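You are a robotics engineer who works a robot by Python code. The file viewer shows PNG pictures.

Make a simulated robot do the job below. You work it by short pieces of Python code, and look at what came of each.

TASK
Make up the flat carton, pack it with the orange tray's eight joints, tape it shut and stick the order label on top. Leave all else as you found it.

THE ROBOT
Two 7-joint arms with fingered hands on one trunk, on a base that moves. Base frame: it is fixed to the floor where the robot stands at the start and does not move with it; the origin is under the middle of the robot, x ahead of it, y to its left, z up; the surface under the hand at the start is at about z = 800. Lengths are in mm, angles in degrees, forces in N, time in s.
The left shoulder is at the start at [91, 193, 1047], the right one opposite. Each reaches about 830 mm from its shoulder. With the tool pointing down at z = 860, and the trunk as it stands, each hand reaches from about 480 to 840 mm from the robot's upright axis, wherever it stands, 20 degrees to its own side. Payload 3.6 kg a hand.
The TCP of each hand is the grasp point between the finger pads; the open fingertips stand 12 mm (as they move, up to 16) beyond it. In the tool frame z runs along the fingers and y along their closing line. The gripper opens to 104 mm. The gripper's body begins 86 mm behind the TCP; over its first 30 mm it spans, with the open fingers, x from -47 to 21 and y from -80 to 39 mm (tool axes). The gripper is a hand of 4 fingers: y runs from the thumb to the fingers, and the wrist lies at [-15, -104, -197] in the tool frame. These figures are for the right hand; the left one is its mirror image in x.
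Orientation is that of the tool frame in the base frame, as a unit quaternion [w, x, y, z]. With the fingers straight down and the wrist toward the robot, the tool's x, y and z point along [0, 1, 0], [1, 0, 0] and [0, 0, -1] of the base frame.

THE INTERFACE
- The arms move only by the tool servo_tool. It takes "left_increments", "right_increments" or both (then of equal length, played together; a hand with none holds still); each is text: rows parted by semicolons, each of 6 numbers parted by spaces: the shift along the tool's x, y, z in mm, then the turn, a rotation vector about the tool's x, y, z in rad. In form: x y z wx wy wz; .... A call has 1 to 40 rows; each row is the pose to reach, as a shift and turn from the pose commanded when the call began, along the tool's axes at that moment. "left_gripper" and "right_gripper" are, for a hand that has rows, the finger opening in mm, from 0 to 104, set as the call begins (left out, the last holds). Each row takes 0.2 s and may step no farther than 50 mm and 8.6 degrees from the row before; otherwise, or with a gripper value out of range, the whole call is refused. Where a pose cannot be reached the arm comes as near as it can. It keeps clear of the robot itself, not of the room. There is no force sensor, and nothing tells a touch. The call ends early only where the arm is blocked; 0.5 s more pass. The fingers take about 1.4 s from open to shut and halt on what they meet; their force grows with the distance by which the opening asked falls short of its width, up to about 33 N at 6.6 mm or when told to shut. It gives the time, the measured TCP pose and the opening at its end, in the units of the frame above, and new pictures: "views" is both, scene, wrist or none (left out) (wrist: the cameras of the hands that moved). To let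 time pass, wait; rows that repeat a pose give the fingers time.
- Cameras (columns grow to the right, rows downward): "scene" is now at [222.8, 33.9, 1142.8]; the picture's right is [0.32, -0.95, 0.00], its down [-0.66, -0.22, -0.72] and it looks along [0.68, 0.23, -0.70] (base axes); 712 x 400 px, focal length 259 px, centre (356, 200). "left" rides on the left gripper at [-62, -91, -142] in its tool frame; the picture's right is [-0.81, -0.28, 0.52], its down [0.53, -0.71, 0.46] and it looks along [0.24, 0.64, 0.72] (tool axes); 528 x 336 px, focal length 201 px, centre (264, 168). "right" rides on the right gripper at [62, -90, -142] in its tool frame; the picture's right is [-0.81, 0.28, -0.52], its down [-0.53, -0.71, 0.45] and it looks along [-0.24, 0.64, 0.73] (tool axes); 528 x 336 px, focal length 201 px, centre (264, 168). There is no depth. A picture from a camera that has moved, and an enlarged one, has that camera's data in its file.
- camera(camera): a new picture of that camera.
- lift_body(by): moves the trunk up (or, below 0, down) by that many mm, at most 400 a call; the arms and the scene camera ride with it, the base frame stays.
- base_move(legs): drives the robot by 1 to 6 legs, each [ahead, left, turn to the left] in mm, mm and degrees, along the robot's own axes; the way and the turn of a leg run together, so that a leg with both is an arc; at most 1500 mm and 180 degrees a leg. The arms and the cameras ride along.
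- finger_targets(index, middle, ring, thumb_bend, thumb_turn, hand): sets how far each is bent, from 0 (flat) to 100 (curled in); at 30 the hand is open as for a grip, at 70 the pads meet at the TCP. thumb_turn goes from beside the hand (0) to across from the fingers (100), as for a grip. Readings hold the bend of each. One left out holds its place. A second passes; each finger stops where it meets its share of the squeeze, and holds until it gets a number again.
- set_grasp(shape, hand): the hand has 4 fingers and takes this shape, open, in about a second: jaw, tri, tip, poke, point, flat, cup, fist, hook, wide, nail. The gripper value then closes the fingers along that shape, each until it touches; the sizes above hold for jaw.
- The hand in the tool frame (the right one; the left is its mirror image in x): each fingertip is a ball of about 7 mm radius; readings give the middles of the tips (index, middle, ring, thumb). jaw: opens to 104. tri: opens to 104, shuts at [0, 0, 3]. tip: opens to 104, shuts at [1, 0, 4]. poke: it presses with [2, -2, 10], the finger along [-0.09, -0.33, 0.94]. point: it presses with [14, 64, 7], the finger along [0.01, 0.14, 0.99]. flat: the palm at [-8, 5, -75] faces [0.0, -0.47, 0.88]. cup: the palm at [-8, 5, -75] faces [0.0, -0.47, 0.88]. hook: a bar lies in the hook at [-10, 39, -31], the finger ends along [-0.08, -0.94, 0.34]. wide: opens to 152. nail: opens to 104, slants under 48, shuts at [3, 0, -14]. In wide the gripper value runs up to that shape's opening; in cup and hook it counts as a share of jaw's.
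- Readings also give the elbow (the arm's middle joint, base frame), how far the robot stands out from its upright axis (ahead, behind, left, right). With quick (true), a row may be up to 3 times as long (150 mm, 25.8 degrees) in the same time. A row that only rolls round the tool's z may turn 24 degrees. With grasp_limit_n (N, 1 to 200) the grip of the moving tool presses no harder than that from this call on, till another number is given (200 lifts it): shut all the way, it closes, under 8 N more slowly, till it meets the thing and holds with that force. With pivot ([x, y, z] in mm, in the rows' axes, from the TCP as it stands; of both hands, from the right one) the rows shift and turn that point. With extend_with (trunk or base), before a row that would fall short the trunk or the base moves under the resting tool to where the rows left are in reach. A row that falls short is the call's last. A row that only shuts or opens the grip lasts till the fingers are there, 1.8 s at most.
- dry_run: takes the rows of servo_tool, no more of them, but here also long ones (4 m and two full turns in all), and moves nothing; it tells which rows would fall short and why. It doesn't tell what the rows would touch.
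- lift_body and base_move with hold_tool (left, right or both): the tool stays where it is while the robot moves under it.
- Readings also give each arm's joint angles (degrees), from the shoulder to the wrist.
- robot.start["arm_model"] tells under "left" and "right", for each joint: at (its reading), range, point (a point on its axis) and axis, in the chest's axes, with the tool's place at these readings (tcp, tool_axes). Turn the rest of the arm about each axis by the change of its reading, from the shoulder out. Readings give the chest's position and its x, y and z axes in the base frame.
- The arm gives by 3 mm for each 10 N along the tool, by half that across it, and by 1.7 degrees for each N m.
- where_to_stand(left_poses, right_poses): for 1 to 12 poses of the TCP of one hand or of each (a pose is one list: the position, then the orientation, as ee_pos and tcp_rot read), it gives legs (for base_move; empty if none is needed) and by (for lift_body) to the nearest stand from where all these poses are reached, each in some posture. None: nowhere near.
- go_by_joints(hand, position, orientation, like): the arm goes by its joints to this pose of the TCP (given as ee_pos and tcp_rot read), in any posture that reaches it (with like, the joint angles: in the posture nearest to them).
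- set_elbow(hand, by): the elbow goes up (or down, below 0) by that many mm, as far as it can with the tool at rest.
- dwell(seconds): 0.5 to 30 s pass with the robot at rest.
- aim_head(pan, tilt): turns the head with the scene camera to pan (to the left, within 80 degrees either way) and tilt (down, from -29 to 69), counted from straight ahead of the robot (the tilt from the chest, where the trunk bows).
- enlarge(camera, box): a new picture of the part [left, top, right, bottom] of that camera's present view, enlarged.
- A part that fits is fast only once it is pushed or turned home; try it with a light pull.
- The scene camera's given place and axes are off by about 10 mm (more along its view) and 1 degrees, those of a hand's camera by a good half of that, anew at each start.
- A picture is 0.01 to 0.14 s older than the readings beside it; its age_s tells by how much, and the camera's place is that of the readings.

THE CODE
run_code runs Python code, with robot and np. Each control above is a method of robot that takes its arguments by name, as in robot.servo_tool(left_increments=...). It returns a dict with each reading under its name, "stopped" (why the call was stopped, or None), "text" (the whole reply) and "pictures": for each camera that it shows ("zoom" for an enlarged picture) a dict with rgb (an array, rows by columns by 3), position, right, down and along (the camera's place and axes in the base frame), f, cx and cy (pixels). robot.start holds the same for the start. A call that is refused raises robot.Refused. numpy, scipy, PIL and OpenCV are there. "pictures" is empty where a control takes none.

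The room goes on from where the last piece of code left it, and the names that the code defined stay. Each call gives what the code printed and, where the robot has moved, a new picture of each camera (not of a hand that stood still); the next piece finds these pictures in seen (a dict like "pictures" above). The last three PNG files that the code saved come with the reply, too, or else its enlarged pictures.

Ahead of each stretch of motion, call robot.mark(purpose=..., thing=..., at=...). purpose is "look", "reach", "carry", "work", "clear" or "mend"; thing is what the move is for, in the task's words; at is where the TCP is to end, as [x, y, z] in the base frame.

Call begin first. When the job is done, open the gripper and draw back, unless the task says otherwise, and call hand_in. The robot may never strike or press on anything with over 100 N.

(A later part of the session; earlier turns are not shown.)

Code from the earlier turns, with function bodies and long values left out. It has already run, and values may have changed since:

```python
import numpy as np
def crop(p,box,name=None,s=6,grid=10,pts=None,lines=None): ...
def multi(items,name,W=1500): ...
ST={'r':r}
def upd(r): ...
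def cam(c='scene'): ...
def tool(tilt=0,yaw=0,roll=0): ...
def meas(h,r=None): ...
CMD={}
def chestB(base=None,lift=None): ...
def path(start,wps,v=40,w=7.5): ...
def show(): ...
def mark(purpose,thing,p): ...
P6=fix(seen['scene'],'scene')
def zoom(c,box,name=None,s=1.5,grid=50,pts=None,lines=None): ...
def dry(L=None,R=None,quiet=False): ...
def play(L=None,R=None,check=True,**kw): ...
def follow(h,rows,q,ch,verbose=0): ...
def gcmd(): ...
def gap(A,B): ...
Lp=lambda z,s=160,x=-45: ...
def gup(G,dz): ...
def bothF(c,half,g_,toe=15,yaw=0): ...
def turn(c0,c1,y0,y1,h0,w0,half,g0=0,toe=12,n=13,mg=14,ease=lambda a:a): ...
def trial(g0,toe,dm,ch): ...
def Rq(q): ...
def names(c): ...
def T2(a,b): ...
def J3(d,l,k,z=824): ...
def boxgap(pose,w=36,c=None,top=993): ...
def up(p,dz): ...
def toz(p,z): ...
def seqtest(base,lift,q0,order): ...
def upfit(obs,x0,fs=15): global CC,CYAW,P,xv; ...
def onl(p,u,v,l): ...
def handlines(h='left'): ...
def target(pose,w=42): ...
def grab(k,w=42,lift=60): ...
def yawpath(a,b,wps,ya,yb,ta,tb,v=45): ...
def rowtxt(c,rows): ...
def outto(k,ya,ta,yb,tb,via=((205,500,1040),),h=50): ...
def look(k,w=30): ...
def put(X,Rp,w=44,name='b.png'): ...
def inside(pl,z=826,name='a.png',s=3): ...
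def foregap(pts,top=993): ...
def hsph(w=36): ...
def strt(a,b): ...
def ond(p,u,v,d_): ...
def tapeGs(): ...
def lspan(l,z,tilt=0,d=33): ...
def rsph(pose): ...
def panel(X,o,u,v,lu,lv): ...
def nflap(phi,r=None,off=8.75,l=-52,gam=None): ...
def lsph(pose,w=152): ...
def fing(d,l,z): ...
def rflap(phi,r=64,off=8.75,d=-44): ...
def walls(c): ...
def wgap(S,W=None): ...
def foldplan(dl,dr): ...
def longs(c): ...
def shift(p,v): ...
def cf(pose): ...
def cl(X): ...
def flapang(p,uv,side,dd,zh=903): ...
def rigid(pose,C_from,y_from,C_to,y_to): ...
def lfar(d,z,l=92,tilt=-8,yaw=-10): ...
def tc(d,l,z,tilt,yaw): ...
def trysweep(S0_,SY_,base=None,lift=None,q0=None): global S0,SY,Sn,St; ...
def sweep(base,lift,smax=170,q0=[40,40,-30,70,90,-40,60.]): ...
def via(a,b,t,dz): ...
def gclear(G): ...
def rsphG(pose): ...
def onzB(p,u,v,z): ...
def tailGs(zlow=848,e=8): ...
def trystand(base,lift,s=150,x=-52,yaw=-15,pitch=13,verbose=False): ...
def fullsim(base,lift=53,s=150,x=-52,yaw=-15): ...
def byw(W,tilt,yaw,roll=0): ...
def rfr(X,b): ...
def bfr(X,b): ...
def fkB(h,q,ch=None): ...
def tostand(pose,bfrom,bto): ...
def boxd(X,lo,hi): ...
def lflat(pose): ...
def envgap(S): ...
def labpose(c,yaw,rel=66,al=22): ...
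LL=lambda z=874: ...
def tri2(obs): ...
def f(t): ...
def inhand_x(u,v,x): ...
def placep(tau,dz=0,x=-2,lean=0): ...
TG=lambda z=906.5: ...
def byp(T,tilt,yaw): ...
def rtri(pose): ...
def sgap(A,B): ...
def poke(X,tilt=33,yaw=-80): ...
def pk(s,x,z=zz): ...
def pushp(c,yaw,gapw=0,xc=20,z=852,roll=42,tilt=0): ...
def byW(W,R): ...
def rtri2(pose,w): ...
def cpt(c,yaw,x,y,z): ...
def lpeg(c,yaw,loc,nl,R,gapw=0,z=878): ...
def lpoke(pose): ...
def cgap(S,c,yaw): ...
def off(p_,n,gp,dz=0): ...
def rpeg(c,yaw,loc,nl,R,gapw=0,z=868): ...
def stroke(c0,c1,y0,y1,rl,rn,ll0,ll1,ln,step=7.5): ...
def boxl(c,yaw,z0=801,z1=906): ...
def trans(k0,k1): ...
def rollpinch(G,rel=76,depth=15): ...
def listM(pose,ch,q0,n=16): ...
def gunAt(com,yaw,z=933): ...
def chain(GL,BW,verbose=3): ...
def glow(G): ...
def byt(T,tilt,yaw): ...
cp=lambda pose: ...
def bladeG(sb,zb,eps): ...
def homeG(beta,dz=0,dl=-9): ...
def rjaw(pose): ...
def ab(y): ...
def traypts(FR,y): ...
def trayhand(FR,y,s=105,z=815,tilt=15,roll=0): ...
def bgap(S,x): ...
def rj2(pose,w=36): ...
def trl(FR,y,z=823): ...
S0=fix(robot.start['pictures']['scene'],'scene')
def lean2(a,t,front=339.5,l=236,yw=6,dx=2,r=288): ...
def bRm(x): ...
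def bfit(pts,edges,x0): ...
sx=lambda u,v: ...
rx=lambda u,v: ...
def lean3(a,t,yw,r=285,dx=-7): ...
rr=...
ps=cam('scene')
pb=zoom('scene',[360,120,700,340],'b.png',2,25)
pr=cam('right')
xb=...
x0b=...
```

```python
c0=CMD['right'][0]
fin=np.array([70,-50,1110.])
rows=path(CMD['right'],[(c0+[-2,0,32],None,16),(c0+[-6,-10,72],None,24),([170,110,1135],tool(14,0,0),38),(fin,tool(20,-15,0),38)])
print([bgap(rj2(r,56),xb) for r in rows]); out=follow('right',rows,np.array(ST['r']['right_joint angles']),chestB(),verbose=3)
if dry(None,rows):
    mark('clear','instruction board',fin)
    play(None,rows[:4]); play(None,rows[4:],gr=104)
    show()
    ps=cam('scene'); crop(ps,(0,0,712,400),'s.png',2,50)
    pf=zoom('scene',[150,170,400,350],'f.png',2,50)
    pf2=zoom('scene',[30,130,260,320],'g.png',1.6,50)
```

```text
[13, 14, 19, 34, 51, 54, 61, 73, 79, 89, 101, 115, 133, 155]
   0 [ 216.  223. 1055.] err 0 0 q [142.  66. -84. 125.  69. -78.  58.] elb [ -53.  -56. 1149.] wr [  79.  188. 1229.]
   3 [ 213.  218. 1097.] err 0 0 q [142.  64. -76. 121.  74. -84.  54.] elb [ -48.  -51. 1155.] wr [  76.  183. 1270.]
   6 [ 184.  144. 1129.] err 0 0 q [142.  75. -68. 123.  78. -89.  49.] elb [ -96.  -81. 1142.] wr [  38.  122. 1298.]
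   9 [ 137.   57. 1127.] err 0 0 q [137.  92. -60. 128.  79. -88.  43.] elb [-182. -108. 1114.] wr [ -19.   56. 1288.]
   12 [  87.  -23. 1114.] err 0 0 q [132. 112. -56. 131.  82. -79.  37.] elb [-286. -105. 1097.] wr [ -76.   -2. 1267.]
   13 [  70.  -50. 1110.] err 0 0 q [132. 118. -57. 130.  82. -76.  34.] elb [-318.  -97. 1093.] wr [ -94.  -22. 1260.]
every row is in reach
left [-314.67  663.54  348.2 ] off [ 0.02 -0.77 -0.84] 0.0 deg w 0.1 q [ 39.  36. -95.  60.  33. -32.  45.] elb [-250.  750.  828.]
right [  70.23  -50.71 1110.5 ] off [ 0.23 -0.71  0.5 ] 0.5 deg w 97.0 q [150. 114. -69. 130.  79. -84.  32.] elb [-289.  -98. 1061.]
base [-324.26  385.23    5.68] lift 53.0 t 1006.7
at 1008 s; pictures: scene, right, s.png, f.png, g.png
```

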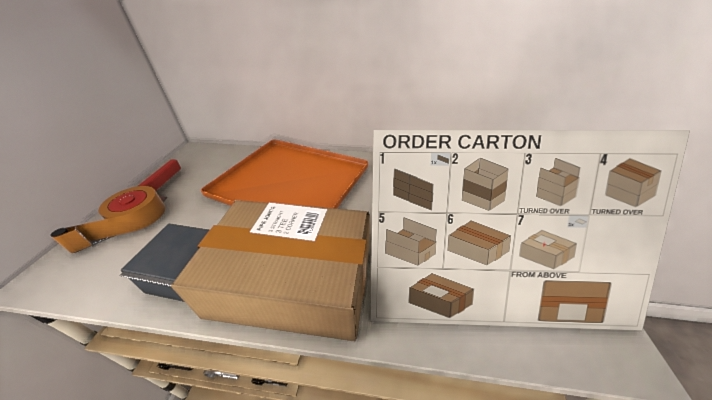

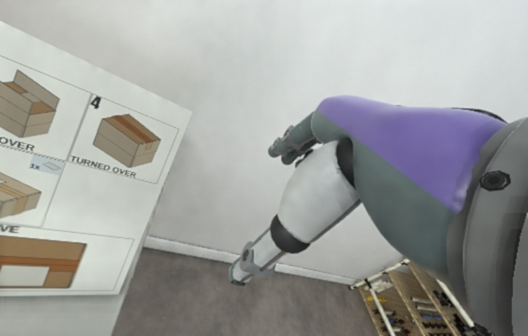

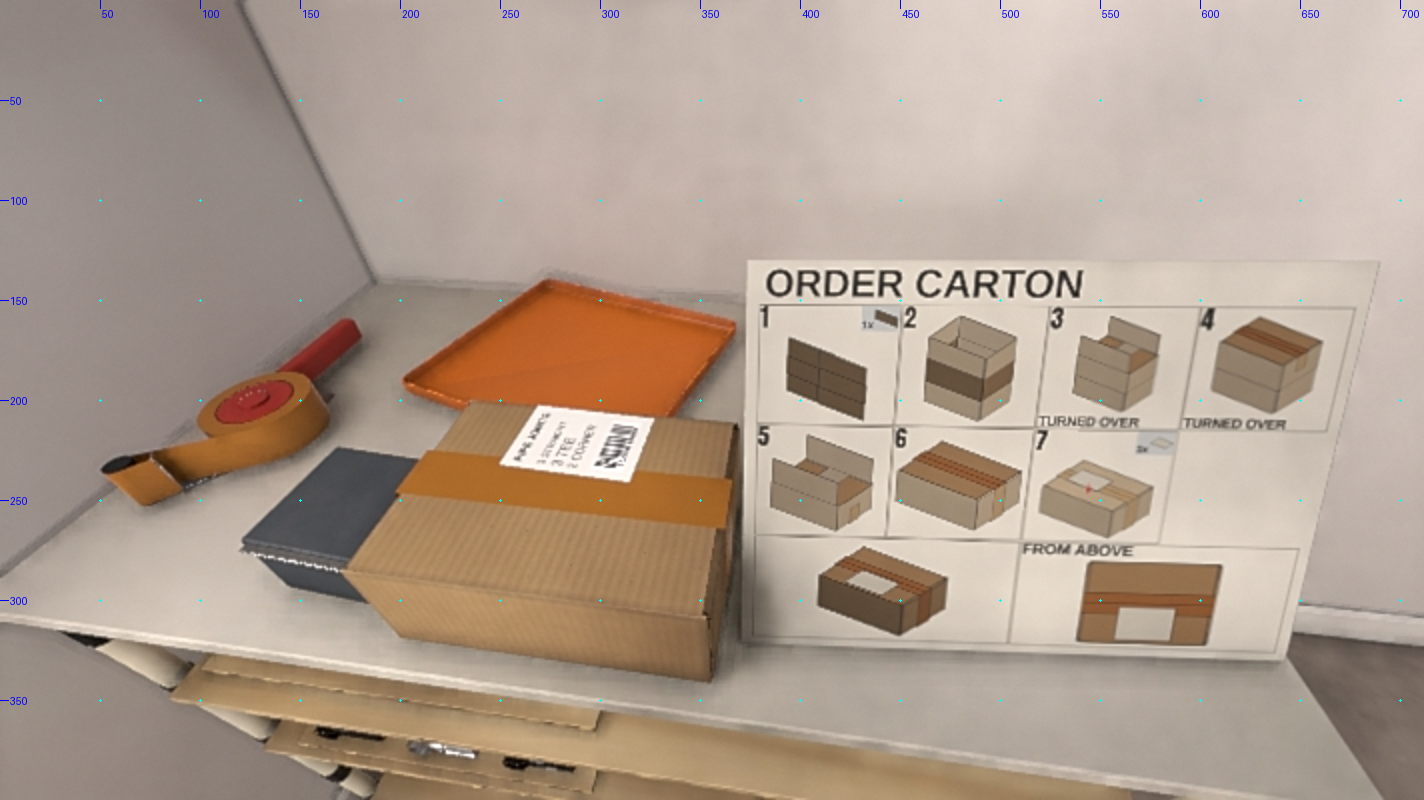

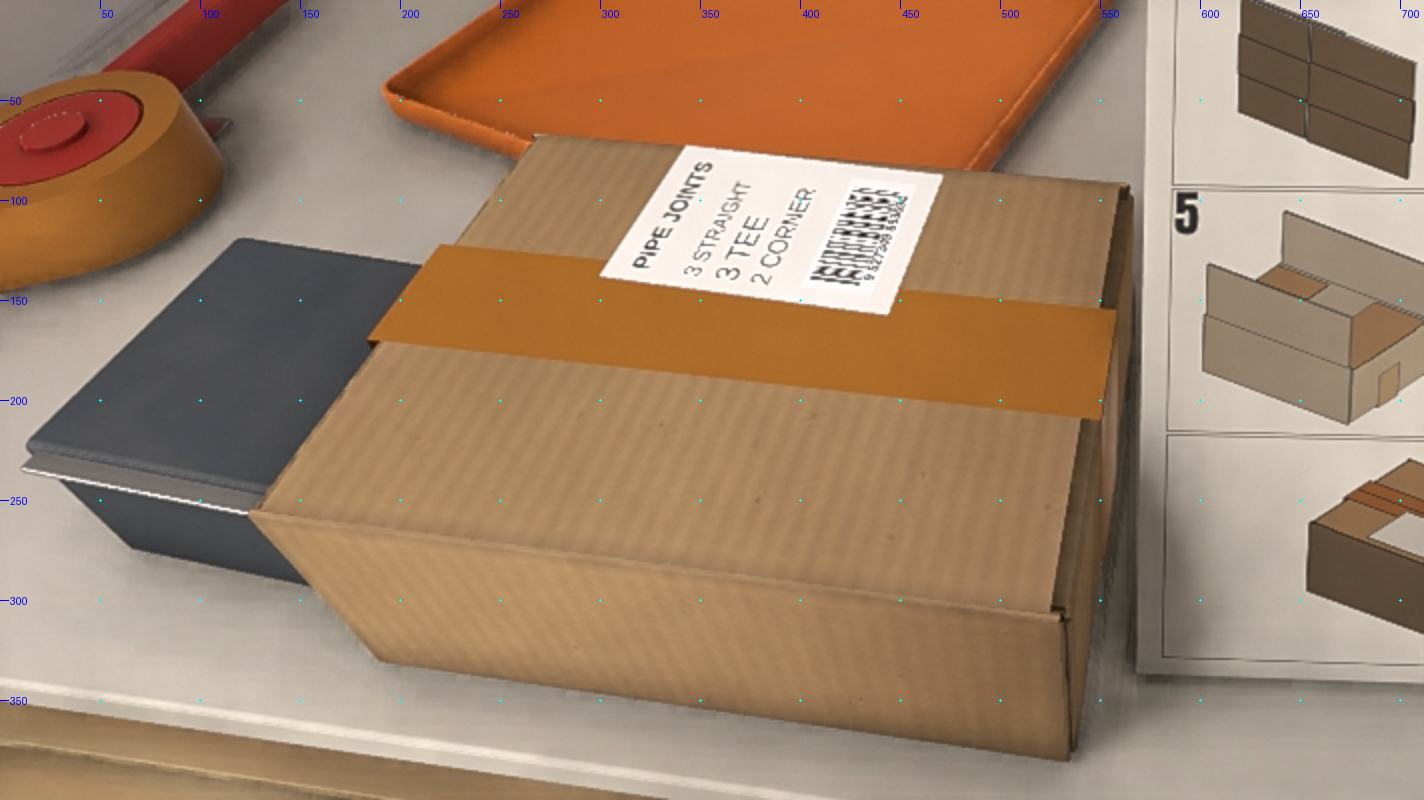

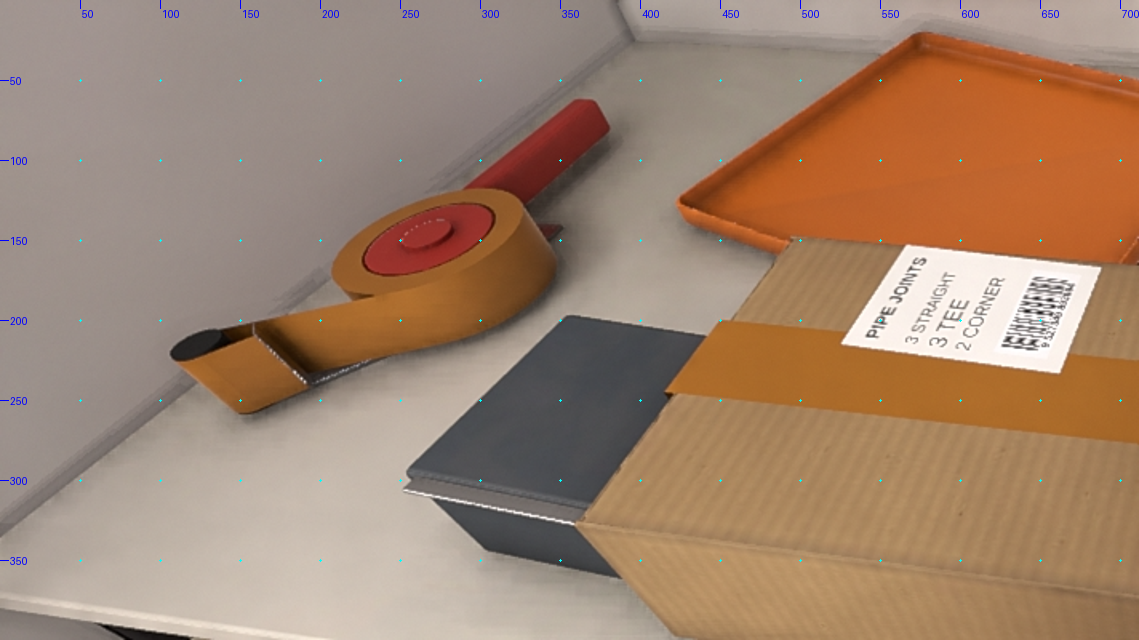

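```python
print('printer FL',onzB(pf2,487/1.6,549/1.6,801),'was (58,835)')
pt=zoom('scene',[190,125,380,230])
c={n:onzB(ps,u/2,v/2,823) for n,(u,v) in dict(FL=(402,379),BR=(737,322)).items()}; print('tray centre',(c['FL']+c['BR'])/2,'was (388,685)')
mark('clear','left hand (open)',meas('left')[0])
r=upd(robot.set_grasp(shape='jaw',hand='left')); show()
```

```text
printer FL [ 57.1  834.16 801.  ] was (58,835)
tray centre [416.53 676.93 823.  ] was (388,685)
left [-314.67  663.54  348.2 ] off [ 0.02 -0.77 -0.84] 0.1 deg w 97.3 q [ 39.  36. -95.  60.  33. -32.  45.] elb [-250.  750.  828.]
right [  70.41  -50.32 1110.4 ] off [ 0.41 -0.32  0.4 ] 0.3 deg w 97.0 q [150. 114. -69. 130.  79. -85.  32.] elb [-290. -103. 1060.]
base [-324.26  385.23    5.68] lift 53.0 t 1010.6
at 1011 s; pictures: scene, left, 2739_zoom.png
```

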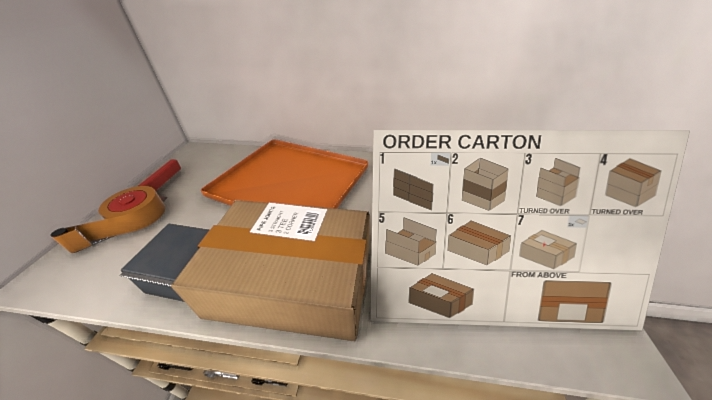

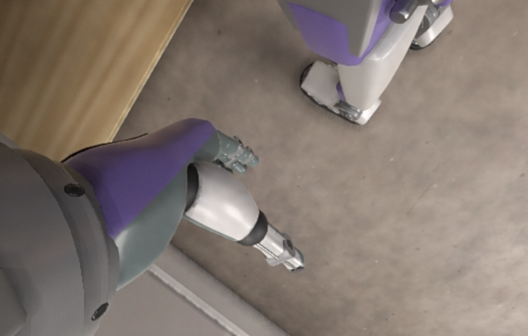

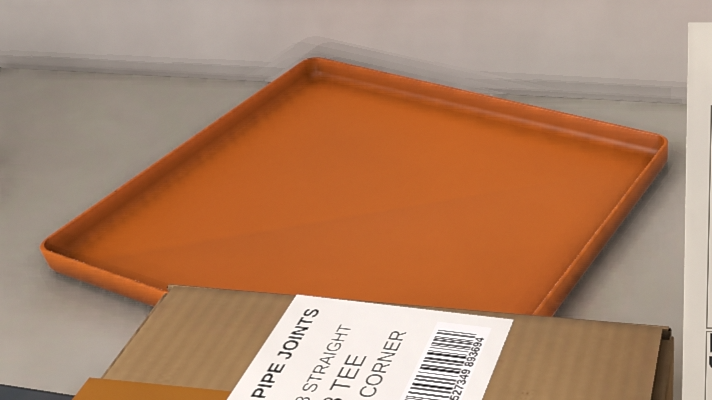

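Request:
hand_in()

```text
Handed in.
```

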